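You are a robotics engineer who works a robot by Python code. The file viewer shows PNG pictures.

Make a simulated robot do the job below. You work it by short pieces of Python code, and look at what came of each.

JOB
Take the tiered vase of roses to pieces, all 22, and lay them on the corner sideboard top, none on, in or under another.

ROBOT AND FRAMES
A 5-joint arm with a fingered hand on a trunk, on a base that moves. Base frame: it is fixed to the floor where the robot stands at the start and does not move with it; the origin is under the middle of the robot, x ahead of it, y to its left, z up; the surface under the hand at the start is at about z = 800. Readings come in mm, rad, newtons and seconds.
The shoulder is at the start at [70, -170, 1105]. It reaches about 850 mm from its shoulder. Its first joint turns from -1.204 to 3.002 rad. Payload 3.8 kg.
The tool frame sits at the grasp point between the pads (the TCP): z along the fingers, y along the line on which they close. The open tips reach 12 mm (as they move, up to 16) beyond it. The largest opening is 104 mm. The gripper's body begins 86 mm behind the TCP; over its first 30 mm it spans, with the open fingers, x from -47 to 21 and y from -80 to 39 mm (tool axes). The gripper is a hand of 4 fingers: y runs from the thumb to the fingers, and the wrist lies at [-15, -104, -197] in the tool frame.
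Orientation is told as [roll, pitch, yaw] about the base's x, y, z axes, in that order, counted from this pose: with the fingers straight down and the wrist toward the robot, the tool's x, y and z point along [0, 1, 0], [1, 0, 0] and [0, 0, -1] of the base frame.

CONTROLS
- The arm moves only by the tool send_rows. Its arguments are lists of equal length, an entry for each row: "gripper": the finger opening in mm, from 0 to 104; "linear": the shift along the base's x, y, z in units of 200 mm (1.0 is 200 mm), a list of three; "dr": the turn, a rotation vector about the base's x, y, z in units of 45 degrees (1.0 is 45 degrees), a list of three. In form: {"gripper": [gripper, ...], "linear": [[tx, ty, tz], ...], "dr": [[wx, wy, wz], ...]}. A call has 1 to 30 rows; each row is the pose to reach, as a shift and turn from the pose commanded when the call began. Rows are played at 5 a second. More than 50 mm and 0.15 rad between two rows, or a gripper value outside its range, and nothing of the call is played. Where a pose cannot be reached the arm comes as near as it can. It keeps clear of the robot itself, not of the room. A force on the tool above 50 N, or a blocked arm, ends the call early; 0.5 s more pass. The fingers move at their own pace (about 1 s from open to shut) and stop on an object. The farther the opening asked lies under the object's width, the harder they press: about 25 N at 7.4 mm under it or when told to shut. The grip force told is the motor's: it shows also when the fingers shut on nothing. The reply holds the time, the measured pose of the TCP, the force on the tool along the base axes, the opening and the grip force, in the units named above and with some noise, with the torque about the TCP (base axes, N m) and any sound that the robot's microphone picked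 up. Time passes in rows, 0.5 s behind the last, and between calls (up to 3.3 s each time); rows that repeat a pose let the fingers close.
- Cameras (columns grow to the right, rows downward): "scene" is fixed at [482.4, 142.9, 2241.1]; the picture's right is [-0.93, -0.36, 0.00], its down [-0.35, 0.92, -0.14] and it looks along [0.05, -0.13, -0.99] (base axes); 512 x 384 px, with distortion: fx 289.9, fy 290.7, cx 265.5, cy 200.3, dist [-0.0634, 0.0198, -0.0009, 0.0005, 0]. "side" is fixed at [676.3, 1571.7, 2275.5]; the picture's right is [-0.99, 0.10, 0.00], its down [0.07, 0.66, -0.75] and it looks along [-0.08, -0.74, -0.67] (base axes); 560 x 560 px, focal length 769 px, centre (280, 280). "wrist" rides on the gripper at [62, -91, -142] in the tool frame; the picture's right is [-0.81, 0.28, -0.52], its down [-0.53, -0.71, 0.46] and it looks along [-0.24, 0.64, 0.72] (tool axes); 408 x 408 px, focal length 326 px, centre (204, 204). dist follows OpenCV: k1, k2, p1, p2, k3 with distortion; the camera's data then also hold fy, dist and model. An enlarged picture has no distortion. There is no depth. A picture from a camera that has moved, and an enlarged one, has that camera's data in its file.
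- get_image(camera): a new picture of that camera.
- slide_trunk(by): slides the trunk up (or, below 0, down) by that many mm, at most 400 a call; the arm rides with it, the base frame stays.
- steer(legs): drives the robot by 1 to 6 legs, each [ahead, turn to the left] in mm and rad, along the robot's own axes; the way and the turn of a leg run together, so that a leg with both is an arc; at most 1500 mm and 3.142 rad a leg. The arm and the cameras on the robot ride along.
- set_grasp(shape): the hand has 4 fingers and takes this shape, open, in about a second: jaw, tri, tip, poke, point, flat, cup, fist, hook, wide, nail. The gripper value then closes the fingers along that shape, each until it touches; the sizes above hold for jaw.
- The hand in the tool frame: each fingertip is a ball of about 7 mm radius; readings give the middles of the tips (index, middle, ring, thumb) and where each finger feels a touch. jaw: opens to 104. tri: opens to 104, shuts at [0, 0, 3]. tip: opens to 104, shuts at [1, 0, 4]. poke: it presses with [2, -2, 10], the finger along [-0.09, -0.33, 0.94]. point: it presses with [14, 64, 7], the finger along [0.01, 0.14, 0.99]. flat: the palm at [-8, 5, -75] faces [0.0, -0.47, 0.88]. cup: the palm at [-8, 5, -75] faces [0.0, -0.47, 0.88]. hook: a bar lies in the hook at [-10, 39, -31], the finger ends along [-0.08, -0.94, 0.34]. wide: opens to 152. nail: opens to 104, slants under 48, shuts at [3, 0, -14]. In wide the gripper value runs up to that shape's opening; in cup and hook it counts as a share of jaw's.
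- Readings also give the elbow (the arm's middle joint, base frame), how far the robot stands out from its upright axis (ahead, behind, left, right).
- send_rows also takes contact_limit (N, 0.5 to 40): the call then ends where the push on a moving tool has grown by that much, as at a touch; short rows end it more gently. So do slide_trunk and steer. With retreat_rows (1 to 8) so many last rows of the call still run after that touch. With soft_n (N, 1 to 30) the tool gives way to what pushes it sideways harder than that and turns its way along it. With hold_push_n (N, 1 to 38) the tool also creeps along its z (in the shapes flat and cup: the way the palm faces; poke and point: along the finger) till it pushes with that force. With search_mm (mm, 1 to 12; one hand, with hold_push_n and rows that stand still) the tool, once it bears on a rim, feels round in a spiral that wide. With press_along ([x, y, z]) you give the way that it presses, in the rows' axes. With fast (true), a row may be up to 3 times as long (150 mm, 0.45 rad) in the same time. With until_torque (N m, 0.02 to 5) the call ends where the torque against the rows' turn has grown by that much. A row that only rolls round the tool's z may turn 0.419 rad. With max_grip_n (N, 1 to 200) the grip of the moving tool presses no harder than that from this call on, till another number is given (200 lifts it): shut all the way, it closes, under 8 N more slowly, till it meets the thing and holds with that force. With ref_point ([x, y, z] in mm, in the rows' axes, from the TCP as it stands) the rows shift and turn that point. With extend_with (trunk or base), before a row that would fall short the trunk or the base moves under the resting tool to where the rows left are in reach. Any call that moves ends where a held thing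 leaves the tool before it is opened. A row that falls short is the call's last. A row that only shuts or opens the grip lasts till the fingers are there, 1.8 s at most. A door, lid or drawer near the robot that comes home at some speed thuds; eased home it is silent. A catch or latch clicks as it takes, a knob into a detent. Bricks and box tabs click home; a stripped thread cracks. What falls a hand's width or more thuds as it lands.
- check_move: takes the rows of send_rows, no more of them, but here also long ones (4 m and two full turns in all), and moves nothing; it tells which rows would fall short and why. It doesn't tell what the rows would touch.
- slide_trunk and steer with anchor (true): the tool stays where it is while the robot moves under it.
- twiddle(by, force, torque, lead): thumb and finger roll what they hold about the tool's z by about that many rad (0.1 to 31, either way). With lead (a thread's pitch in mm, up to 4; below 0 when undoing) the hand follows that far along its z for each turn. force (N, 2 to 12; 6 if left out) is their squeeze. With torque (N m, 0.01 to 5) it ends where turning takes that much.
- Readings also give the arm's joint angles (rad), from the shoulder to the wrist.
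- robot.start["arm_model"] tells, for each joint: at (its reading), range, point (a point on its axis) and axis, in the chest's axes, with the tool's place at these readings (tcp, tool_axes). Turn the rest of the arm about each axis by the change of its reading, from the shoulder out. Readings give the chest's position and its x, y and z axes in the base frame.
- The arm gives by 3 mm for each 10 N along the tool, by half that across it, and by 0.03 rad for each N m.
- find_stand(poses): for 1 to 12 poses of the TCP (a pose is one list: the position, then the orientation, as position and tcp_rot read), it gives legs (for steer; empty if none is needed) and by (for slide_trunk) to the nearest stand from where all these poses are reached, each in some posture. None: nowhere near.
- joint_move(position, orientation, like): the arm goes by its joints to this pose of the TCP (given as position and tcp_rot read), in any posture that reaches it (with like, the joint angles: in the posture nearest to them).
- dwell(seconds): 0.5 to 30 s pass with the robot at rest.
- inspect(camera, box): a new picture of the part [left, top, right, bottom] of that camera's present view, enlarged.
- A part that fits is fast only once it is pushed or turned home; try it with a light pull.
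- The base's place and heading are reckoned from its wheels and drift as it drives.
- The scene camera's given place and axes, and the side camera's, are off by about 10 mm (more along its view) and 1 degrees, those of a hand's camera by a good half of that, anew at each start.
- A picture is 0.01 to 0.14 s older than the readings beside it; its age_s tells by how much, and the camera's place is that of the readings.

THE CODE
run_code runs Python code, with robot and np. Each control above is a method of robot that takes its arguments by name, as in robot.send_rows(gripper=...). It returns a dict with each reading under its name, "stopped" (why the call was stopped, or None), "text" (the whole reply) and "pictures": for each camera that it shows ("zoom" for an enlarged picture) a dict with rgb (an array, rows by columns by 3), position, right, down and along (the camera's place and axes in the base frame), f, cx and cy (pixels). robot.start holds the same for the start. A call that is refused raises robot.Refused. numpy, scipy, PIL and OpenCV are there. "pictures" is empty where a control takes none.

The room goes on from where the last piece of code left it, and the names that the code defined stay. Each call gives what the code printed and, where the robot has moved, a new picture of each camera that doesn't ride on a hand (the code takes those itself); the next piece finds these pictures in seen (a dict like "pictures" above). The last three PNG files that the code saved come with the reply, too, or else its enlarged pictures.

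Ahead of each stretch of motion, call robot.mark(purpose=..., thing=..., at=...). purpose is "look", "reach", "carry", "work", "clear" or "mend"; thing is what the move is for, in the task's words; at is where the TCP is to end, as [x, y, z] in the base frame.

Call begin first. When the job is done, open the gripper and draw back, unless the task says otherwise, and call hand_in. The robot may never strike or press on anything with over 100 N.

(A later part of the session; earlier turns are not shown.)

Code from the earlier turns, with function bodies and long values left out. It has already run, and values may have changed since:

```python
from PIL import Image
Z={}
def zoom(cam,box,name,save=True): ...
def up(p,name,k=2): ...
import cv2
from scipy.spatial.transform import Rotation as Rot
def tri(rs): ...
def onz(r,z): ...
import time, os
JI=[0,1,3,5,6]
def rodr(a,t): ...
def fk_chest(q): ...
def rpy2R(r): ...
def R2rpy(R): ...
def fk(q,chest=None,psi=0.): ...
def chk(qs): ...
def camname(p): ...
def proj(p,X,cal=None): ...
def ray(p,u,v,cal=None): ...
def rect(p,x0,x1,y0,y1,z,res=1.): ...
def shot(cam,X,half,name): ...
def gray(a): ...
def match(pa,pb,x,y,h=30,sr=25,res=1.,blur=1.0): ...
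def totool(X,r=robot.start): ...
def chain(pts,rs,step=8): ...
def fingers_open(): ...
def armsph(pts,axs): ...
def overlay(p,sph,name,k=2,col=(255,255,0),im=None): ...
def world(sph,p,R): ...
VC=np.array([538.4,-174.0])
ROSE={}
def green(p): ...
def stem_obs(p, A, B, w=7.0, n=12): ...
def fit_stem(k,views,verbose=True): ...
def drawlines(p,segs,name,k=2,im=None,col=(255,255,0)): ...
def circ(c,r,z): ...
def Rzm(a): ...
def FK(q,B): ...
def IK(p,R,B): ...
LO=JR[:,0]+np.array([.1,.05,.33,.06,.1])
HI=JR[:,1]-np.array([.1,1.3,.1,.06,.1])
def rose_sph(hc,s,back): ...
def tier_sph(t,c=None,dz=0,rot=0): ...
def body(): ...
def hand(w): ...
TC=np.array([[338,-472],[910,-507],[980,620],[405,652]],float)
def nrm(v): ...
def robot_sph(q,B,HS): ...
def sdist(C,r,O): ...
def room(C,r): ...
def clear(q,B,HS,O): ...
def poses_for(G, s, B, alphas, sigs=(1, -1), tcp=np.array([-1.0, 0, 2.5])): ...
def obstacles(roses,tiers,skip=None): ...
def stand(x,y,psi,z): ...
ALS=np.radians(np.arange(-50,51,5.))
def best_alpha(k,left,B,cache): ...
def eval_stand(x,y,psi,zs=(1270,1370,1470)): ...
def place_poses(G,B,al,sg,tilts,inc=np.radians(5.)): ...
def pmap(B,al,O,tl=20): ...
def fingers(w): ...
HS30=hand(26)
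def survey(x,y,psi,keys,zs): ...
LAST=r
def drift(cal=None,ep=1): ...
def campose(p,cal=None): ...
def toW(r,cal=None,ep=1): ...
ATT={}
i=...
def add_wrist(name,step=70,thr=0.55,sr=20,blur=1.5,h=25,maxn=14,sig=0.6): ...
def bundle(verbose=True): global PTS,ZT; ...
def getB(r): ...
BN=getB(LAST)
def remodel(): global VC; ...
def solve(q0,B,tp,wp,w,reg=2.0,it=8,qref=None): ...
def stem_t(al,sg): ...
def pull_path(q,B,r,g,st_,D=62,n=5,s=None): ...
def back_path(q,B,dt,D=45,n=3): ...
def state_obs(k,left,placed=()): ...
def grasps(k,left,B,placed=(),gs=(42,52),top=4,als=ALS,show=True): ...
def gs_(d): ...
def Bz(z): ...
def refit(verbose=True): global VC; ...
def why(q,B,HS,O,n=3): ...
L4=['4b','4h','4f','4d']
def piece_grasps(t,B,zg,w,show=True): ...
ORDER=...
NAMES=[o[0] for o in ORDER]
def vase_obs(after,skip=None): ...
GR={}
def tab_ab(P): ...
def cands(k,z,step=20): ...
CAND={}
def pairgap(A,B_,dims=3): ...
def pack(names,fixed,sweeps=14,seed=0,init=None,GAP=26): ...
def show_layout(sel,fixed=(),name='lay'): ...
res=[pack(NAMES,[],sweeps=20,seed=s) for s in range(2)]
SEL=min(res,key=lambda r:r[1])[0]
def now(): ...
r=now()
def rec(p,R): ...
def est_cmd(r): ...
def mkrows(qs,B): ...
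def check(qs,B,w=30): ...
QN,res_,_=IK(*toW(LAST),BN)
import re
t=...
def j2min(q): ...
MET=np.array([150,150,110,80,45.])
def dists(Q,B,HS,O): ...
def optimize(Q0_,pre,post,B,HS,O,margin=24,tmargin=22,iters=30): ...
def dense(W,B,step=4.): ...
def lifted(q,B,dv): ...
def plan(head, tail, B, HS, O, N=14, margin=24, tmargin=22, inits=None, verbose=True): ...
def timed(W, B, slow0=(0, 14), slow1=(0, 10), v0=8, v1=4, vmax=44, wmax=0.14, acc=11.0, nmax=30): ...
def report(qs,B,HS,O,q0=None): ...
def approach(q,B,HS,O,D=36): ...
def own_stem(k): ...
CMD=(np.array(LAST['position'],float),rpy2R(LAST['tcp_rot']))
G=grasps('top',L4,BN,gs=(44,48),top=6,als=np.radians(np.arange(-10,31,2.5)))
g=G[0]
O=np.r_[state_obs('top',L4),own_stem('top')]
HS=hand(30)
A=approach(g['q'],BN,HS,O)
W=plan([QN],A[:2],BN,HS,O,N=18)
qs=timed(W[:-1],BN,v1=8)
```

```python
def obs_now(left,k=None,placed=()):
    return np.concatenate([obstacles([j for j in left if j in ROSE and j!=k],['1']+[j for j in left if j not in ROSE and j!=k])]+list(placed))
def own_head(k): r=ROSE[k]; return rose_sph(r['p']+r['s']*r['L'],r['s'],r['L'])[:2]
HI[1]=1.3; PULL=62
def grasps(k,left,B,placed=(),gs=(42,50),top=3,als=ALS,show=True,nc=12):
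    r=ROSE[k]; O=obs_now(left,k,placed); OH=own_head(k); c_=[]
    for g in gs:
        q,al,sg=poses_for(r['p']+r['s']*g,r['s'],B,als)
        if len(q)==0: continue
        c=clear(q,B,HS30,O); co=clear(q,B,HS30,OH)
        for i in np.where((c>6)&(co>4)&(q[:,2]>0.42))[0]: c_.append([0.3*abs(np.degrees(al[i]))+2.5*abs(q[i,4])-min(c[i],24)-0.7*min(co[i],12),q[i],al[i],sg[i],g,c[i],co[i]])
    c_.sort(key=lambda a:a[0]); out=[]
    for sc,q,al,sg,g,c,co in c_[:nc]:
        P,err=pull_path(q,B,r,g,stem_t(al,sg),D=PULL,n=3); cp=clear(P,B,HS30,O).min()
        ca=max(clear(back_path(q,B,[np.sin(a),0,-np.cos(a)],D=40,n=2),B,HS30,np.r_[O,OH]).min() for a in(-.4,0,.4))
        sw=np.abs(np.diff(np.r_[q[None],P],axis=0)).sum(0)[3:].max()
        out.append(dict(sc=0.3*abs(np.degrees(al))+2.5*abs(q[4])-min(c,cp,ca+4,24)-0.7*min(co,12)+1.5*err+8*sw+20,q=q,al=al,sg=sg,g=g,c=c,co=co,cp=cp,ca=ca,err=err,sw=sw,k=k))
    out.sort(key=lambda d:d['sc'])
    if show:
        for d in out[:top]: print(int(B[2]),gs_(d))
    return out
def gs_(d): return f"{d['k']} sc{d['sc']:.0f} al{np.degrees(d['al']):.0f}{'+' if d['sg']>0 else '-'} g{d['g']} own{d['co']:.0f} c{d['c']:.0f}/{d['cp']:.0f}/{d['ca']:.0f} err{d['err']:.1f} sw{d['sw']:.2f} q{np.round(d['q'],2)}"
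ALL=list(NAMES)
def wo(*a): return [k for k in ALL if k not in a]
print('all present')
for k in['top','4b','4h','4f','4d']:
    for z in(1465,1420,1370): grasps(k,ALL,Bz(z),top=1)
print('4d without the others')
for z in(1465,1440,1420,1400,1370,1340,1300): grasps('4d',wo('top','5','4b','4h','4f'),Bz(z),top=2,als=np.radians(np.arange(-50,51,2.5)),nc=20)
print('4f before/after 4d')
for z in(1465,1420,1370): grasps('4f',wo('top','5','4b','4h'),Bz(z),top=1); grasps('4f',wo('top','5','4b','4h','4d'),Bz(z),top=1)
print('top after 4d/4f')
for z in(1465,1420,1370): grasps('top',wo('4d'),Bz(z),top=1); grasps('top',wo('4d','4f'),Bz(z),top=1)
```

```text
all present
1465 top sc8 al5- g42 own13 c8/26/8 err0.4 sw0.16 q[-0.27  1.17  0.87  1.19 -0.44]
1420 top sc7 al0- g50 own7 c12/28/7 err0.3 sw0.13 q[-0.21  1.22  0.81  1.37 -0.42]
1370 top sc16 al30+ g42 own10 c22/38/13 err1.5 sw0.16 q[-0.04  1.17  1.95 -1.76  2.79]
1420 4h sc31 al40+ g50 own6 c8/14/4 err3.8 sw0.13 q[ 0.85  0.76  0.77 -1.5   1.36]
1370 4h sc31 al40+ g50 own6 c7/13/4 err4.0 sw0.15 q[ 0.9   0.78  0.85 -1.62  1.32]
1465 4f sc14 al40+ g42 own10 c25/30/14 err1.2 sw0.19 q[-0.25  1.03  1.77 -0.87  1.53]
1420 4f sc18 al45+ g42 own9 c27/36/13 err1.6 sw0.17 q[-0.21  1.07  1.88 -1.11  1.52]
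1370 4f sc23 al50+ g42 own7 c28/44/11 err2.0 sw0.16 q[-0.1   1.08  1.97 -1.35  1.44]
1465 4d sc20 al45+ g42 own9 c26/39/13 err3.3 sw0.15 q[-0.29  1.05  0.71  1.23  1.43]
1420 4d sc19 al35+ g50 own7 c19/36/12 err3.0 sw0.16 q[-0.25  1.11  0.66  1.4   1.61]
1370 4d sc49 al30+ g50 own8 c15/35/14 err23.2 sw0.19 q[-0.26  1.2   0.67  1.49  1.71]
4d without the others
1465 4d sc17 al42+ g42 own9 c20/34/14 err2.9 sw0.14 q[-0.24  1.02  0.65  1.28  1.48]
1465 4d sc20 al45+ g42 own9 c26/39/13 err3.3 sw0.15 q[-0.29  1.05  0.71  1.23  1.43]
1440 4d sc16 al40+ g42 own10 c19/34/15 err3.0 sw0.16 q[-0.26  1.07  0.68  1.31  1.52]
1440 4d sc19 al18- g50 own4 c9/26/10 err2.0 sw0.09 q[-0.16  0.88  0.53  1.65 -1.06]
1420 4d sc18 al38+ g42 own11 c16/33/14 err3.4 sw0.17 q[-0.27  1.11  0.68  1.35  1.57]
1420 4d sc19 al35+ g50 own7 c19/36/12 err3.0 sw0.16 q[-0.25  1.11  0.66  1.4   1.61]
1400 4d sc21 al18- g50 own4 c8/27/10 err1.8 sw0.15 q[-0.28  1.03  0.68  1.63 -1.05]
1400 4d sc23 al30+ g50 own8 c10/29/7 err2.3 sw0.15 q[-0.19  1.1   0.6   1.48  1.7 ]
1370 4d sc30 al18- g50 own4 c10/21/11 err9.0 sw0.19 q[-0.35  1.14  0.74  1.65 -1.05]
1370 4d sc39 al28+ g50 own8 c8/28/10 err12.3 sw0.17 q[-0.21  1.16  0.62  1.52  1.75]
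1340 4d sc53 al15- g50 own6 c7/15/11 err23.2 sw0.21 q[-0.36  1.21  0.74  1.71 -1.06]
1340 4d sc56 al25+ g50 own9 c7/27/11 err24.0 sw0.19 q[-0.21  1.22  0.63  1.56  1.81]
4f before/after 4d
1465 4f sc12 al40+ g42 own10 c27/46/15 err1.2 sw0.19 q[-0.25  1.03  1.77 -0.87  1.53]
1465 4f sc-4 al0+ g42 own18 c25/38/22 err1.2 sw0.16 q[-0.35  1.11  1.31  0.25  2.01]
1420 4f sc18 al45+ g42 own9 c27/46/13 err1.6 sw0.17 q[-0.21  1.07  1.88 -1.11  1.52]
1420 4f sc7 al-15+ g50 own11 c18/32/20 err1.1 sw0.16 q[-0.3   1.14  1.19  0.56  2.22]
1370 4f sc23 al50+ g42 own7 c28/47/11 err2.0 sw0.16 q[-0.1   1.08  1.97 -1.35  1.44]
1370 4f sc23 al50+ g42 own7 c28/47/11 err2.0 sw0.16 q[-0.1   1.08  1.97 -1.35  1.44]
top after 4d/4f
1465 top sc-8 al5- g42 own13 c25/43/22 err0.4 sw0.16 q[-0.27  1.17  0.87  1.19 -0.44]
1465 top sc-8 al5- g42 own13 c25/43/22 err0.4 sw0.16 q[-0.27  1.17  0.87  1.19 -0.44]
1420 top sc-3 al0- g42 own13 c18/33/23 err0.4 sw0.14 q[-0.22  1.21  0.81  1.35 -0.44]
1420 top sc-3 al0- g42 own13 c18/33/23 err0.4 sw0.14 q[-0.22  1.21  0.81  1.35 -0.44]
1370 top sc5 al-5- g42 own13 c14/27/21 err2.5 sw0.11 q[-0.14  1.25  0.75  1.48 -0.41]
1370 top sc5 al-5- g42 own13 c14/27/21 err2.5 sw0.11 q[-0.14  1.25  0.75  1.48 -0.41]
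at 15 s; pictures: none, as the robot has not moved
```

```python
def greedy(lv,B,gone):
    gone=list(gone); left=[k for k in ROSE if k[0]==lv]; out=[]
    while left:
        a={k:(grasps(k,wo(*gone),B,show=False,nc=6) or [None])[0] for k in left}
        k=min(a,key=lambda k:a[k]['sc'] if a[k] else 999); print('  ',gs_(a[k]) if a[k] else k+' none'); left.remove(k); gone.append(k); out.append(a[k])
    return out
g4=['top','5']; g3=g4+['4b','4h','4d','4f','4']; g2=g3+['3a','3g','3c','3e','3']; g1=g2+['2b','2h','2d','2f','2']
for z in(1440,): print(z); greedy('4',Bz(z),g4)
for z in(1420,1380): print(z); greedy('3',Bz(z),g3)
for psi in(0.35,0.5):
    for lv,z,gone in(('2',1370,g2),('2',1310,g2),('1',1310,g1),('1',1240,g1)):
        B=Bz(z); B[3]=psi; print(psi,z); greedy(lv,B,gone)
```

```text
1440
   4b sc-8 al0- g42 own18 c26/37/23 err1.9 sw0.11 q[ 0.27  0.9   1.27 -1.36  0.07]
   4h sc-4 al0+ g42 own18 c26/38/23 err1.3 sw0.14 q[ 0.17  0.87  1.36 -1.12  2.28]
   4f sc11 al35+ g42 own12 c27/46/16 err1.7 sw0.18 q[-0.37  1.19  1.81 -0.79  1.77]
   4d sc16 al40+ g42 own10 c19/34/15 err3.0 sw0.16 q[-0.26  1.07  0.68  1.31  1.52]
1420
   3a sc-1 al10- g42 own11 c23/35/18 err2.4 sw0.11 q[ 0.7   0.73  0.67 -1.06 -0.61]
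   3c sc1 al15- g42 own7 c26/45/24 err2.2 sw0.12 q[ 0.59  0.81  0.79 -1.71  0.65]
   3g sc1 al25+ g42 own15 c26/43/21 err1.0 sw0.10 q[ 0.18  0.77  1.41 -1.09  1.57]
   3e sc2 al10+ g50 own11 c25/38/18 err2.1 sw0.14 q[-0.33  1.02  0.99  0.94  1.66]
1380
   3a sc-1 al10- g42 own11 c22/34/18 err2.1 sw0.11 q[ 0.71  0.76  0.77 -1.19 -0.62]
   3c sc-0 al15- g42 own7 c26/43/24 err1.5 sw0.11 q[ 0.67  0.85  0.79 -1.81  0.6 ]
   3g sc2 al25+ g42 own15 c24/40/21 err1.2 sw0.12 q[ 0.19  0.81  1.51 -1.21  1.59]
   3e sc8 al5+ g42 own18 c20/31/20 err6.0 sw0.14 q[-0.32  1.07  0.96  1.03  1.76]
0.35 1370
   2b sc-8 al0- g42 own14 c30/42/19 err1.4 sw0.11 q[ 0.43  0.97  0.55 -1.22  0.08]
   2h sc-2 al0+ g42 own17 c26/36/24 err1.5 sw0.13 q[-0.09  1.    1.15 -0.99  2.64]
   2f sc13 al-5+ g50 own11 c12/23/22 err2.8 sw0.17 q[-0.51  1.17  0.93  0.73  2.23]
   2d sc15 al40+ g42 own10 c18/37/16 err1.4 sw0.14 q[-0.39  0.89  1.68 -1.81 -2.17]
0.35 1310
   2b sc-10 al0- g42 own15 c29/39/20 err1.0 sw0.10 q[ 0.51  1.02  0.59 -1.4  -0.02]
   2h sc3 al20+ g42 own16 c26/45/22 err1.7 sw0.15 q[ 0.3   0.97  1.04 -1.47  2.14]
   2f sc14 al-20+ g50 own11 c13/26/19 err1.0 sw0.17 q[-0.42  1.18  0.76  1.05  2.42]
   2d sc23 al45+ g42 own9 c28/47/13 err3.9 sw0.18 q[-0.7   1.14  1.93 -1.81 -2.14]
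0.35 1310
   1a sc-6 al0- g42 own17 c26/45/23 err2.9 sw0.10 q[ 0.5   0.92  0.48 -0.85 -0.48]
   1c sc-4 al-5- g42 own16 c29/44/24 err2.6 sw0.15 q[ 0.34  0.95  0.63 -1.63  0.59]
   1g sc-2 al-15- g50 own11 c25/33/23 err1.5 sw0.11 q[-0.45  1.14  1.17  0.23 -0.72]
   1e sc-1 al0+ g50 own11 c30/43/21 err3.7 sw0.12 q[-0.37  0.99  0.53  1.41  1.75]
0.35 1240
   1c sc-8 al0- g42 own13 c34/45/25 err1.4 sw0.11 q[ 0.6   1.05  0.45 -1.75  0.45]
   1a sc-7 al0- g42 own17 c26/45/21 err2.2 sw0.12 q[ 0.52  0.98  0.66 -1.13 -0.52]
   1g sc4 al25+ g42 own15 c26/45/21 err1.5 sw0.15 q[-0.13  1.08  1.55 -1.35  2.1 ]
   1e sc32 al-15- g42 own18 c25/30/20 err23.5 sw0.13 q[-0.58  1.1   0.7   1.59 -1.53]
0.5 1370
   2h sc-7 al-5- g42 own19 c24/44/26 err1.8 sw0.09 q[-0.55  1.22  0.65  0.64  0.1 ]
   2f sc-2 al-5+ g50 own11 c24/40/23 err0.9 sw0.16 q[-0.59  1.17  0.63  1.02  2.3 ]
   2b sc-3 al-15- g42 own13 c30/38/24 err2.1 sw0.13 q[ 0.11  1.03  0.58 -1.2   0.18]
   2d sc14 al40+ g42 own10 c27/45/16 err1.5 sw0.15 q[-0.71  0.99  1.69 -1.73 -1.96]
0.5 1310
   2h sc4 al25+ g42 own15 c26/45/21 err1.7 sw0.15 q[ 0.28  1.05  0.81 -1.54  2.2 ]
   2f sc11 al-15+ g42 own18 c14/26/21 err1.1 sw0.16 q[-0.51  1.19  0.47  1.28  2.44]
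   2b sc-3 al-20- g42 own15 c26/30/26 err1.4 sw0.11 q[ 0.15  1.09  0.64 -1.39  0.04]
   2d sc21 al35+ g42 own12 c27/45/18 err10.1 sw0.17 q[-0.86  1.13  1.83 -1.87 -1.86]
0.5 1310
   1g sc-7 al-10- g42 own20 c24/43/22 err0.4 sw0.11 q[-0.62  1.23  0.8   0.78 -0.44]
   1a sc-4 al-10- g42 own15 c27/43/22 err2.7 sw0.10 q[ 0.17  1.01  0.55 -0.84 -0.27]
   1c sc4 al-20- g50 own11 c31/44/22 err4.1 sw0.21 q[ 0.1   0.99  0.59 -1.61  0.59]
   1e sc-2 al0- g42 own18 c26/45/23 err4.0 sw0.11 q[-0.75  1.05  0.63  1.46 -1.44]
0.5 1240
   1a sc-2 al0+ g42 own14 c28/33/25 err1.5 sw0.14 q[ 0.29  1.08  0.59 -1.45  2.8 ]
   1c sc3 al-25- g50 own10 c23/32/23 err2.0 sw0.18 q[ 0.17  1.08  0.59 -1.78  0.39]
   1g sc4 al15- g50 own6 c22/31/17 err1.6 sw0.15 q[-0.33  1.17  1.51 -1.2  -0.36]
   1e sc9 al-15- g42 own19 c26/28/26 err7.9 sw0.10 q[-0.63  1.07  0.43  1.8  -1.53]
at 15 s; pictures: none, as the robot has not moved
```

```python
LOG=[]
def sync(r,reset=False):
    global LAST,BN,QN,CMD
    LAST=r; BN=getB(r)
    if reset: CMD=(np.array(r['position'],float),rpy2R(r['tcp_rot']))
    Rf,tf=drift(); QN,res_,_=IK(Rf@CMD[0]+tf,Rf@CMD[1],BN)
    dp=np.array(r['position'])-CMD[0]; da=Rot.from_matrix(rpy2R(r['tcp_rot'])@CMD[1].T).as_rotvec()
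    print(f"t {r['time']} stop {r['stopped']} err {dp.round(1)} {da.round(3)} off-plane {res_:.3f} trunk {BN[2]:.0f} F {r['force']} w {r['gripper_width']} gf {r['gripper_force']}")
    extra={k:v for k,v in r.items() if k not in robot.start and k not in('pictures','text')}
    if extra: print('   ',extra)
def send(qs,w,B=None,**kw):
    global CMD
    B=BN if B is None else B
    lin,dr,last=mkrows(qs,B); w=[float(x) for x in(np.full(len(qs),w) if np.isscalar(w) else w)]
    t=robot.check_move(gripper=w,linear=lin,dr=dr)['text'].split('\n')[0]
    if not t.startswith('every'): raise Exception(t)
    r=robot.send_rows(gripper=w,linear=lin,dr=dr,**kw); LOG.append(r)
    if r['stopped']: print(r['text']); sync(r,True)
    else: CMD=last; sync(r)
    return r
robot.mark(purpose='reach',thing='top rose',at=[538,-173,1175])
r=robot.slide_trunk(by=-35); sync(r,True)
G=grasps('top',ALL,BN,gs=(44,48),top=4,als=np.radians(np.arange(-10,31,2.5)))
g=G[0]; O=np.r_[obs_now(ALL,'top'),own_head('top'),own_stem('top')]; HS=hand(30)
A=approach(g['q'],BN,HS,O)
W=plan([QN],A[:2],BN,HS,O,N=18); qs=timed(W[:-1],BN,v1=8); report(qs,BN,HS,O,QN); print(FK(qs,BN)[0][-10:].round()); print(check(qs,BN))
for q in qs[-8:]: why(q,BN,HS,O,1)
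```

```text
t 16.4 stop None err [0. 0. 0.] [0. 0. 0.] off-plane -0.006 trunk 1430 F [0.4, -0.3, -1.0] w 102.0 gf 0.1
1430 top sc6 al2- g44 own11 c10/25/6 err0.3 sw0.14 q[-0.24  1.22  0.83  1.3  -0.41]
1430 top sc7 al2- g48 own8 c13/29/7 err0.3 sw0.14 q[-0.24  1.22  0.83  1.3  -0.41]
1430 top sc7 al0- g48 own8 c10/26/6 err0.3 sw0.14 q[-0.21  1.2   0.81  1.32 -0.44]
1430 top sc9 al0- g44 own11 c7/23/2 err0.3 sw0.14 q[-0.21  1.19  0.81  1.31 -0.45]
approach -30.0 [ 8. 10. 14.]
plan cost 21236 clear 12.3
rows 30 clear by row [218, 210, 199, 187, 177, 169, 165, 162, 162, 160, 159, 159, 151, 146, 133, 124, 96, 66, 45, 38, 36, 21, 18, 17, 21, 22, 12, 11, 14, 14] table 303.2
[[ 666.  -21. 1298.]
 [ 643.  -30. 1279.]
 [ 616.  -42. 1260.]
 [ 585.  -59. 1241.]
 [ 556.  -77. 1223.]
 [ 525. -102. 1206.]
 [ 502. -135. 1194.]
 [ 499. -159. 1192.]
 [ 502. -169. 1191.]
 [ 504. -173. 1191.]]
every row is in reach
    18.1 ('hand', array([ -14.9  ,  -64.688, -144.486,   40.   ])) [ 536. -173. 1228.   22.]
    21.9 ('hand', array([  65.,  -98., -155.,   22.])) [ 417. -135. 1135.   22.]
    25.2 ('hand', array([  65.,  -98., -155.,   22.])) [ 417. -135. 1135.   22.]
    21.7 ('hand', array([  2.  , -26.49, -21.25,   9.  ])) [ 536. -173. 1211.   18.]
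    12.9 ('hand', array([  0. , -22.5,   2.5,   7. ])) [ 536. -173. 1211.   18.]
    13.8 ('hand', array([  0. , -22.5,   2.5,   7. ])) [ 536. -173. 1211.   18.]
    15.0 ('hand', array([  0. , -22.5,   2.5,   7. ])) [ 536. -173. 1211.   18.]
    14.0 ('hand', array([  7.,  32., -80.,  16.])) [ 417. -135. 1135.   22.]
at 16 s; pictures: scene, side
```

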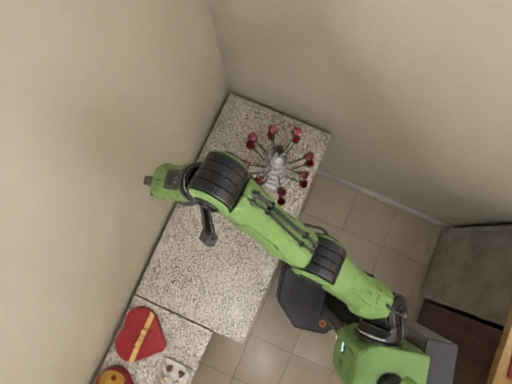

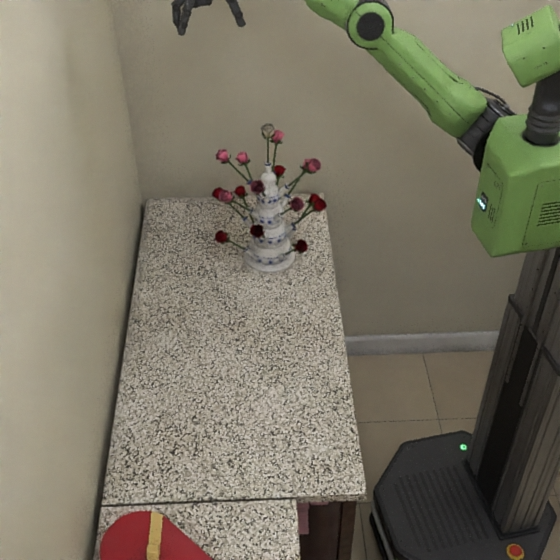

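```python
def optimize(Q0_,pre,post,B,HS,O,margin=24,tmargin=22,iters=30,far=55):
    Q=Q0_.copy(); N=len(Q); npre,npost=len(pre),len(post)
    def feat(Q):
        p=FK(Q,B)[0]; return np.c_[Q*MET,p]
    Fp,Fq=feat(pre),feat(post); F=feat(Q)
    de=np.minimum(np.linalg.norm(F-Fp[-1],axis=1),np.linalg.norm(F-Fq[0],axis=1)); MG=np.minimum(margin-4+0.22*de,far); TM=np.minimum(tmargin+0.3*de,70)
    def pen(Q):
        d,t,w=dists(Q,B,HS,O); k=len(Q)//N; mg=np.repeat(MG,k)[:,None]; tm=np.repeat(TM,k)[:,None]
        lim=np.c_[np.maximum(LO+[0,0,.1,0,0]-Q,0),np.maximum(Q-HI,0),np.maximum(j2min(Q)-Q[:,1],0)]*900
        return np.c_[np.maximum(mg-d,0)*0.8,np.maximum(14-d,0)*3,np.maximum(tm-t,0)*0.8,np.maximum(mg+10-w,0),lim]
    M_=N+npre+npost; D1=np.diff(np.eye(M_),axis=0)*0.5; D2=np.diff(np.eye(M_),2,axis=0)*1.6; D=np.r_[D1,D2]; K=D.T@D
    def cost(Q): F=np.r_[Fp,feat(Q),Fq]; return ((D@F)**2).sum()+(pen(Q)**2).sum()
    lam=30.; c0=cost(Q)
    for it in range(iters):
        QQ=(Q[:,None]+np.r_[np.zeros((1,5)),1e-4*np.eye(5)][None]).reshape(-1,5)
        f=feat(QQ).reshape(N,6,-1); e=pen(QQ).reshape(N,6,-1); Jf=(f[:,1:]-f[:,:1])/1e-4; Je=(e[:,1:]-e[:,:1])/1e-4
        F=np.r_[Fp,f[:,0],Fq]; Kf=K[npre:npre+N,npre:npre+N]
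        Hs=np.einsum('ij,iaf,jbf->iajb',Kf,Jf,Jf); g=np.einsum('iaf,if->ia',Jf,(K@F)[npre:npre+N])+np.einsum('iak,ik->ia',Je,e[:,0])
        for i in range(N): Hs[i,:,i,:]+=Je[i]@Je[i].T
        Hs=Hs.reshape(5*N,5*N); ok=False
        for _ in range(8):
            dq=-np.linalg.solve(Hs+lam*np.eye(5*N),g.ravel()).reshape(N,5); c1=cost(Q+dq)
            if c1<c0: ok=True;break
            lam*=6
        if not ok: break
        Q=Q+dq; lam/=3; done=c0-c1<5e-4*c0; c0=c1
        if done and it>8: break
    return Q,c0
def plan(head,tail,B,HS,O,N=14,margin=24,tmargin=22,inits=((0,0,0),(0,0,120),(-80,80,50),(0,90,-30)),verbose=True):
    a,b=head[-1],tail[0]; best=None; t=np.linspace(0,1,N+2)[1:-1,None]
    for dv in inits:
        mid=lifted((a+b)/2,B,np.array(dv,float)); Q=a+(b-a)*t+(mid-(a+b)/2)*np.sin(np.pi*t)
        Q,c=optimize(Q,np.array(head[-2:]),np.array(tail[:2]),B,HS,O,margin,tmargin)
        Dn,_=dense(np.r_[[a],Q,[b]],B,8.); d,tt,w=dists(Dn,B,HS,O); cl=min(d.min(),w.min(),tt.min()+8)
        sc=c+300*max(0,14-cl)**2
        if best is None or sc<best[0]: best=(sc,Q,cl,c)
    if verbose: print('plan cost',round(best[3]),'clear',round(best[2],1))
    return np.r_[head,best[1],tail]
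t=time.time()
g=G[1]; A=approach(g['q'],BN,HS,O,D=42)
W=plan([QN],A[:2],BN,HS,O,N=18); qs=timed(W[:-1],BN,v1=8,v0=16,vmax=48,wmax=0.146); report(qs,BN,HS,O,QN); print(FK(qs,BN)[0][-12:].round(),time.time()-t)
for q in qs[-10:]: why(q,BN,HS,O,1)
```

```text
approach -30.0 [ 6. 10. 16.]
plan cost 19539 clear 16.1
rows 32 clear by row [215, 205, 193, 181, 173, 168, 163, 157, 153, 150, 150, 150, 151, 155, 149, 140, 132, 117, 92, 68, 53, 50, 55, 59, 54, 53, 49, 30, 18, 16, 16, 16] table 309.7
[[ 665.  -97. 1464.]
 [ 641. -105. 1444.]
 [ 613. -114. 1421.]
 [ 581. -123. 1393.]
 [ 547. -134. 1361.]
 [ 516. -145. 1326.]
 [ 496. -154. 1295.]
 [ 486. -162. 1265.]
 [ 485. -167. 1239.]
 [ 488. -171. 1219.]
 [ 494. -173. 1205.]
 [ 498. -173. 1198.]] 2.7458901405334473
    58.4 ('hand', array([  65.,  -98., -155.,   22.])) [ 536. -173. 1228.   22.]
    62.3 ('hand', array([   7.  ,  -25.75, -111.5 ,   18.25])) [ 536. -173. 1228.   22.]
    53.8 ('hand', array([  7.  ,  12.75, -90.5 ,  16.75])) [ 536. -173. 1228.   22.]
    59.6 ('hand', array([  9.167,  29.436, -40.5  ,   9.167])) [ 536. -173. 1228.   22.]
    49.5 ('hand', array([  0.667, -23.83 ,  -5.417,   7.667])) [ 536. -173. 1228.   22.]
    29.7 ('hand', array([  0. , -22.5,   2.5,   7. ])) [ 536. -173. 1228.   22.]
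    18.1 ('hand', array([  0. , -22.5,   2.5,   7. ])) [ 536. -173. 1228.   22.]
    16.3 ('hand', array([  0. , -22.5,   2.5,   7. ])) [ 536. -173. 1228.   22.]
    16.9 ('hand', array([  0. , -22.5,   2.5,   7. ])) [ 536. -173. 1211.   18.]
    16.1 ('hand', array([  0. , -22.5,   2.5,   7. ])) [ 536. -173. 1211.   18.]
at 16 s; pictures: none, as the robot has not moved
```

```python
def timed(W,B,slow0=(0,14),slow1=(0,10),v0=8,v1=4,vmax=44,wmax=0.14,acc=11.,jmax=0.23):
    Dn,_=dense(W,B,2.); p,R=FK(Dn,B)[:2]; dp=np.linalg.norm(np.diff(p,axis=0),axis=1); da=Rot.from_matrix(R[1:]@R[:-1].transpose(0,2,1)).magnitude(); dj=np.abs(np.diff(Dn,axis=0)).max(1)
    ds=np.maximum(np.maximum(dp,da*vmax/wmax),dj*vmax/jmax); s=np.r_[0,np.cumsum(ds)]; sp=np.r_[0,np.cumsum(dp)]
    v=np.full(len(s),float(vmax))
    if slow0[0]>0: v[sp<=slow0[0]]=slow0[1]
    if slow1[0]>0: v[sp[-1]-sp<=slow1[0]]=slow1[1]
    v[0]=v0; v[-1]=v1
    for i in range(1,len(v)): v[i]=min(v[i],np.sqrt(v[i-1]**2+2*acc*ds[i-1]))
    for i in range(len(v)-2,-1,-1): v[i]=min(v[i],np.sqrt(v[i+1]**2+2*acc*ds[i]))
    T=np.r_[0,np.cumsum(ds*2/(v[1:]+v[:-1]))]; n=int(np.ceil(T[-1])); tt=np.linspace(0,T[-1],n+1)[1:]
    return np.stack([np.interp(tt,T,Dn[:,i]) for i in range(5)],1)
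qs=timed(W[:-1],BN,v1=8,v0=16,vmax=48,wmax=0.146); print(len(qs))
assert len(qs)<=30
r=send(qs,np.r_[np.linspace(102,30,12),np.full(len(qs)-12,30)]); print(r['text']); print(QN,qs[-1])
NP=[0]
def snap(half=(47,30),at=None):
    NP[0]+=1; i=NP[0]; p,R=toW(LAST); c=p if at is None else at
    shot('side',c,half[0],f'ps{i}'); shot('scene',c,half[1],f'pt{i}'); Z[f'pw{i}']=robot.get_image(camera='wrist')['pictures']['wrist']
    for n in('ps','pt','pw'): ATT[f'{n}{i}']=(LAST,1)
    return i
def tipsph(r=None):
    r=LAST if r is None else r; p,R=toW(r); return np.c_[np.array(r['fingertips'])@R.T+p,np.full(4,7.)]
def views(i,segs=(),sph=None,ks=(2,2,2.5)):
    sph=tipsph() if sph is None else sph
    for n,k in zip(('ps','pt','pw'),ks):
        im=overlay(Z[f'{n}{i}'],sph,None,k); drawlines(Z[f'{n}{i}'],segs,'o_'+n,k,im,(0,255,255))
i=snap(); views(i,[[r_['p'],r_['p']+r_['s']*r_['L']] for k,r_ in ROSE.items() if k[0] in 't4'],np.r_[tipsph(),world(hand(30),*toW(LAST))[::3]])
```

```text
32
Traceback (most recent call last):
  File "code31", line 14, in <module>
    assert len(qs)<=30
           ^^^^^^^^^^^
AssertionError
at 16 s; pictures: none, as the robot has not moved
```

```python
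MET=np.array([120,120,90,50,30.])
def featR(Q,B):
    p,R=FK(Q,B)[:2]; return np.c_[Q*MET,p,R.reshape(-1,9)*130]
def optimize(Q0_,pre,post,B,HS,O,margin=24,tmargin=22,iters=30,far=55):
    Q=Q0_.copy(); N=len(Q); npre,npost=len(pre),len(post); feat=lambda Q: featR(Q,B)
    Fp,Fq=feat(pre),feat(post); F=feat(Q)
    de=np.minimum(np.linalg.norm(F-Fp[-1],axis=1),np.linalg.norm(F-Fq[0],axis=1)); MG=np.minimum(margin-4+0.18*de,far); TM=np.minimum(tmargin+0.25*de,70)
    def pen(Q):
        d,t,w=dists(Q,B,HS,O); k=len(Q)//N; mg=np.repeat(MG,k)[:,None]; tm=np.repeat(TM,k)[:,None]
        lim=np.c_[np.maximum(LO+[0,0,.1,0,0]-Q,0),np.maximum(Q-HI,0),np.maximum(j2min(Q)-Q[:,1],0)]*900
        return np.c_[np.maximum(mg-d,0)*0.8,np.maximum(14-d,0)*3,np.maximum(tm-t,0)*0.8,np.maximum(mg+10-w,0),lim]
    M_=N+npre+npost; D1=np.diff(np.eye(M_),axis=0)*0.5; D2=np.diff(np.eye(M_),2,axis=0)*1.4; D=np.r_[D1,D2]; K=D.T@D
    def cost(Q): F=np.r_[Fp,feat(Q),Fq]; return ((D@F)**2).sum()+(pen(Q)**2).sum()
    lam=30.; c0=cost(Q)
    for it in range(iters):
        QQ=(Q[:,None]+np.r_[np.zeros((1,5)),1e-4*np.eye(5)][None]).reshape(-1,5)
        f=feat(QQ).reshape(N,6,-1); e=pen(QQ).reshape(N,6,-1); Jf=(f[:,1:]-f[:,:1])/1e-4; Je=(e[:,1:]-e[:,:1])/1e-4
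        F=np.r_[Fp,f[:,0],Fq]; Kf=K[npre:npre+N,npre:npre+N]
        Hs=np.einsum('ij,iaf,jbf->iajb',Kf,Jf,Jf); g=np.einsum('iaf,if->ia',Jf,(K@F)[npre:npre+N])+np.einsum('iak,ik->ia',Je,e[:,0])
        for i in range(N): Hs[i,:,i,:]+=Je[i]@Je[i].T
        Hs=Hs.reshape(5*N,5*N); ok=False
        for _ in range(8):
            dq=-np.linalg.solve(Hs+lam*np.eye(5*N),g.ravel()).reshape(N,5); c1=cost(Q+dq)
            if c1<c0: ok=True;break
            lam*=6
        if not ok: break
        Q=Q+dq; lam/=3; done=c0-c1<5e-4*c0; c0=c1
        if done and it>8: break
    return Q,c0
NP=[0]
def snap(half=(47,30),at=None):
    NP[0]+=1; i=NP[0]; p,R=toW(LAST); c=p if at is None else at
    shot('side',c,half[0],f'ps{i}'); shot('scene',c,half[1],f'pt{i}'); Z[f'pw{i}']=robot.get_image(camera='wrist')['pictures']['wrist']
    for n in('ps','pt','pw'): ATT[f'{n}{i}']=(LAST,1)
    return i
def tipsph(r=None):
    r=LAST if r is None else r; p,R=toW(r); return np.c_[np.array(r['fingertips'])@R.T+p,np.full(4,7.)]
def views(i,segs=(),sph=None,ks=(2,2,2.5)):
    sph=tipsph() if sph is None else sph
    for n,k in zip(('ps','pt','pw'),ks):
        im=overlay(Z[f'{n}{i}'],sph,None,k); drawlines(Z[f'{n}{i}'],segs,'o_'+n,k,im,(0,255,255))
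W=plan([QN],A[:2],BN,HS,O,N=18); qs=timed(W[:-1],BN,v1=8,v0=16,vmax=48,wmax=0.146); report(qs,BN,HS,O,QN)
assert len(qs)<=30
r=send(qs,np.r_[np.linspace(102,30,12),np.full(len(qs)-12,30)]); print(r['text']); print(QN,qs[-1])
i=snap(); views(i,[[r_['p'],r_['p']+r_['s']*r_['L']] for k,r_ in ROSE.items() if k[0] in 't4'])
```

```text
plan cost 22596 clear 16.1
rows 27 clear by row [215, 205, 193, 182, 175, 170, 165, 159, 155, 153, 153, 152, 145, 142, 119, 91, 62, 45, 41, 46, 66, 73, 47, 27, 20, 18, 16] table 309.7
t 22.2 stop None err [ 0.8 -0.7 -1.3] [ 0.004 -0.002  0.   ] off-plane -0.029 trunk 1431 F [0.6, 0.6, 0.1] w 28.5 gf 0.0
    {"joints allow a turn about the tool's z of": [0.0, 0.0]}
time: 22.2
position: [508.2, -172.9, 1196.8]
tcp_rot: [-1.573, -0.02, 1.714]
force: [0.6, 0.6, 0.1]
torque: [-0.01, -0.01, 0.05]
gripper_width: 28.5
gripper_force: 0.0
shape: tri
fingertips: [[9.2, 21.9, 3.8], [-8.5, 20.8, 4.0], [-24.4, -6.7, -55.3], [0.5, -22.9, 3.4]]
joint angles: [-0.244, 1.255, 0.0, 0.721, 0.0, 1.562, -0.382]
elbow: [156.4, -102.9, 1321.3]
joints allow a turn about the tool's z of: [0.0, 0.0]
trunk travel left (down, up): [-883.0, 57.0]
robot x, y, heading: [31.8, 380.1, 0.118]
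stands out: [425.0, 272.0, 309.0, 774.0]
chest position: [29.9, 377.3, 1430.8]
chest axes: [[0.9928, 0.1194, 0.0], [-0.1194, 0.9928, 0.0003], [0.0001, -0.0003, 1.0]]
[-0.28   1.265  0.74   1.551 -0.398] [-0.247  1.256  0.726  1.555 -0.384]
at 22 s; pictures: scene, side, o_ps.png, o_pt.png, o_pw.png
```

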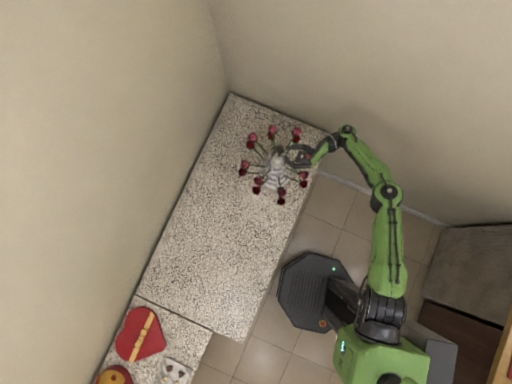

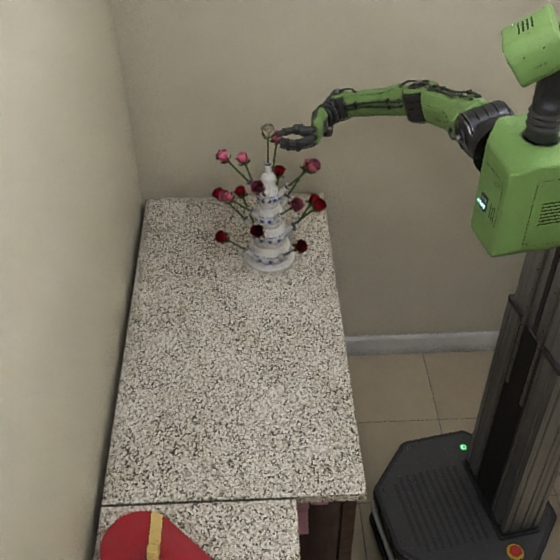

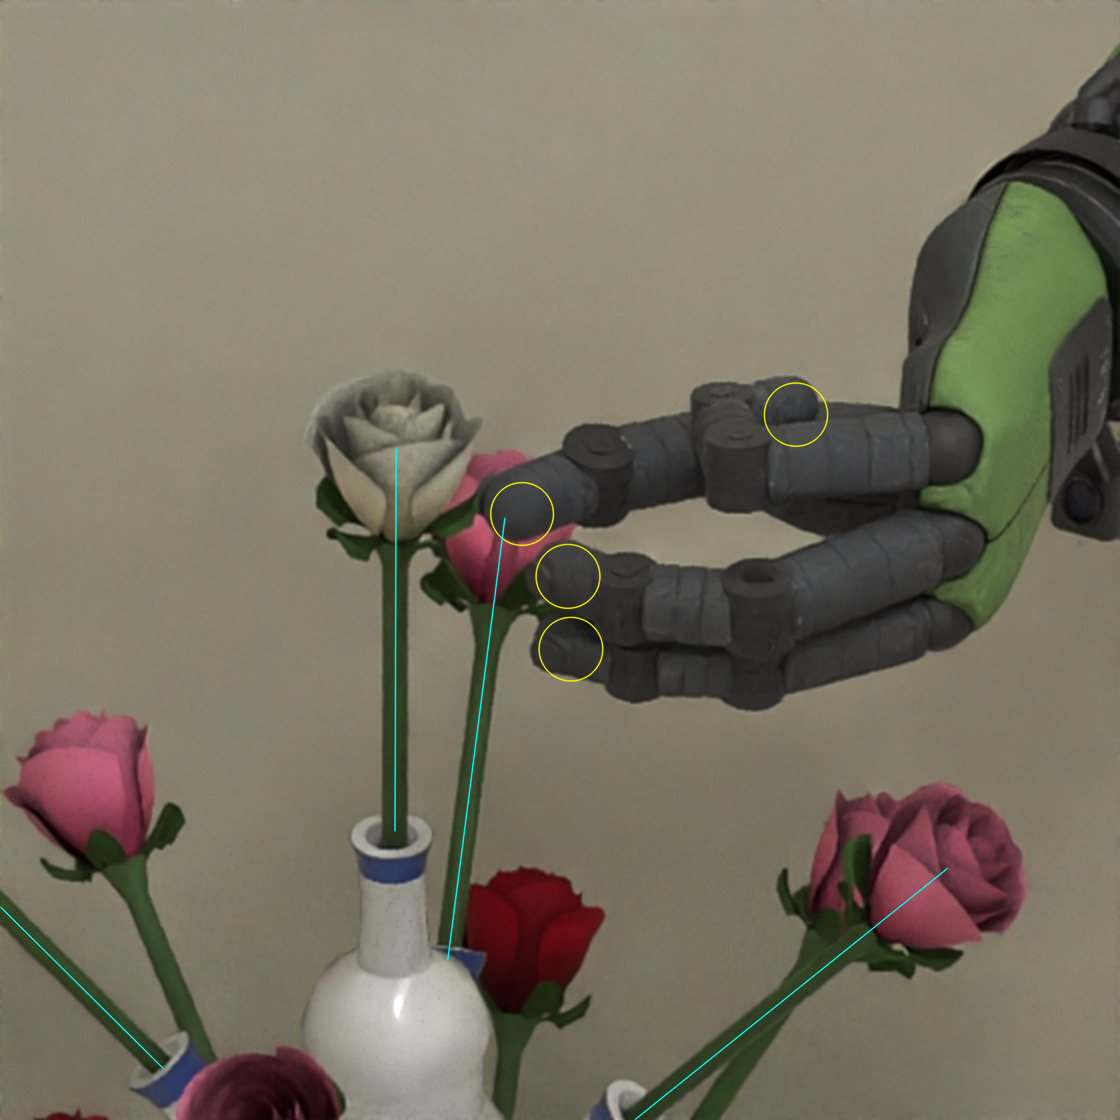

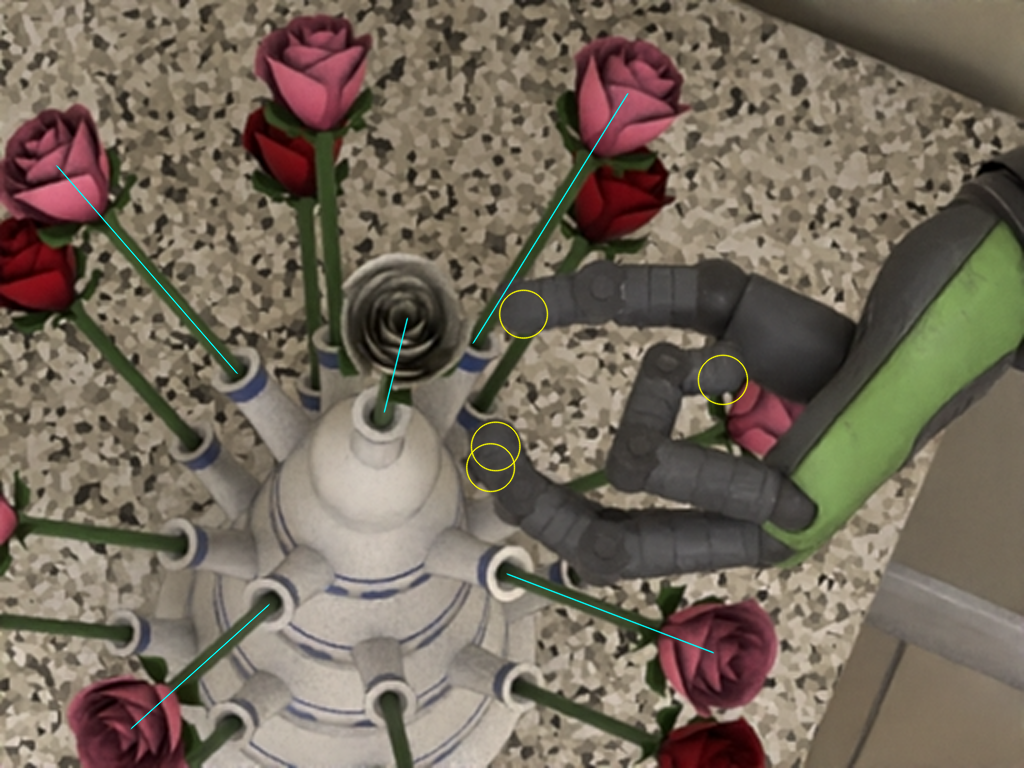

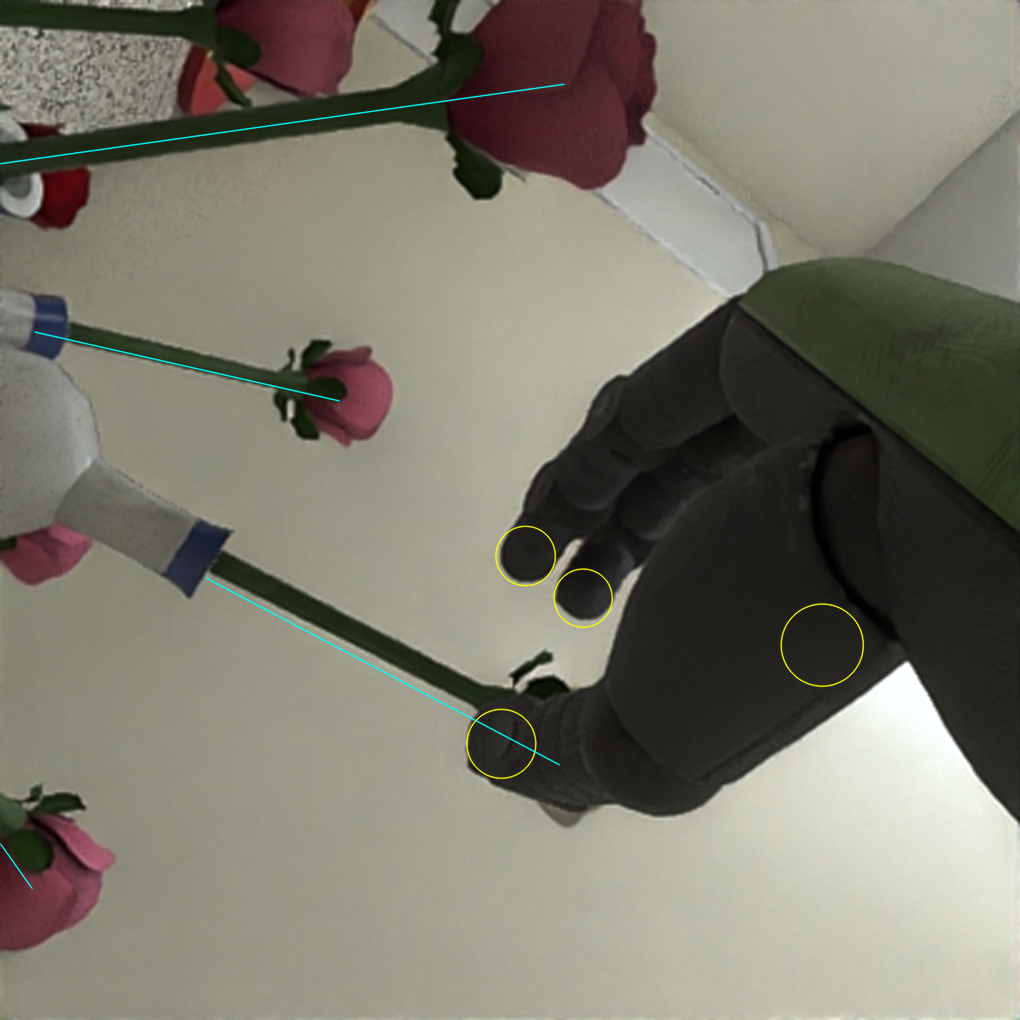

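```python
qj=np.array(LAST['joint angles'])[JI]; Brec=np.array([*LAST['chest position'],0.1197]); print(FK(qj,Brec)[0],LAST['position'],Rot.from_matrix(FK(qj,Brec)[1]@rpy2R(LAST['tcp_rot']).T).as_rotvec())
def crop(p,c,h,k):
    im=cv2.resize(p['rgb'],None,fx=k,fy=k,interpolation=cv2.INTER_CUBIC); im=(255*(im/255.)**0.6).astype(np.uint8)
    x0,y0=int(c[0]*k-h),int(c[1]*k-h); x0=max(x0,0);y0=max(y0,0); o=np.zeros((2*h,2*h,3),np.uint8); s=im[y0:y0+2*h,x0:x0+2*h]; o[:s.shape[0],:s.shape[1]]=s
    return o,(x0,y0)
p,R=toW(LAST)
a,oa=crop(Z['ps1'],(320,280),500,5); b,ob=crop(Z['pt1'],(300,200),500,6); print(oa,ob)
Image.fromarray(a).save('a.png');Image.fromarray(b).save('b.png')
r=robot.inspect(camera='wrist',box=[0,110,250,360]); Z['zw1']=r['pictures']['zoom']; ATT['zw1']=(LAST,1); print(Z['zw1']['position'],Z['pw1']['position'],Z['zw1']['along'],Z['pw1']['along']); up(Z['zw1'],'c',2.5) if 0 else Image.fromarray(cv2.resize(Z['zw1']['rgb'],None,fx=2.5,fy=2.5,interpolation=cv2.INTER_CUBIC)).save('c.png')
```

```text
[ 509.359 -172.955 1199.227] [508.2, -172.9, 1196.8] [-0.    -0.     0.001]
(1100, 900) (1300, 700)
[ 379.6 -281.3 1132.3] [ 379.6 -281.3 1132.3] [0.626 0.736 0.258] [0.626 0.736 0.258]
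at 22 s; pictures: a.png, b.png, c.png
```

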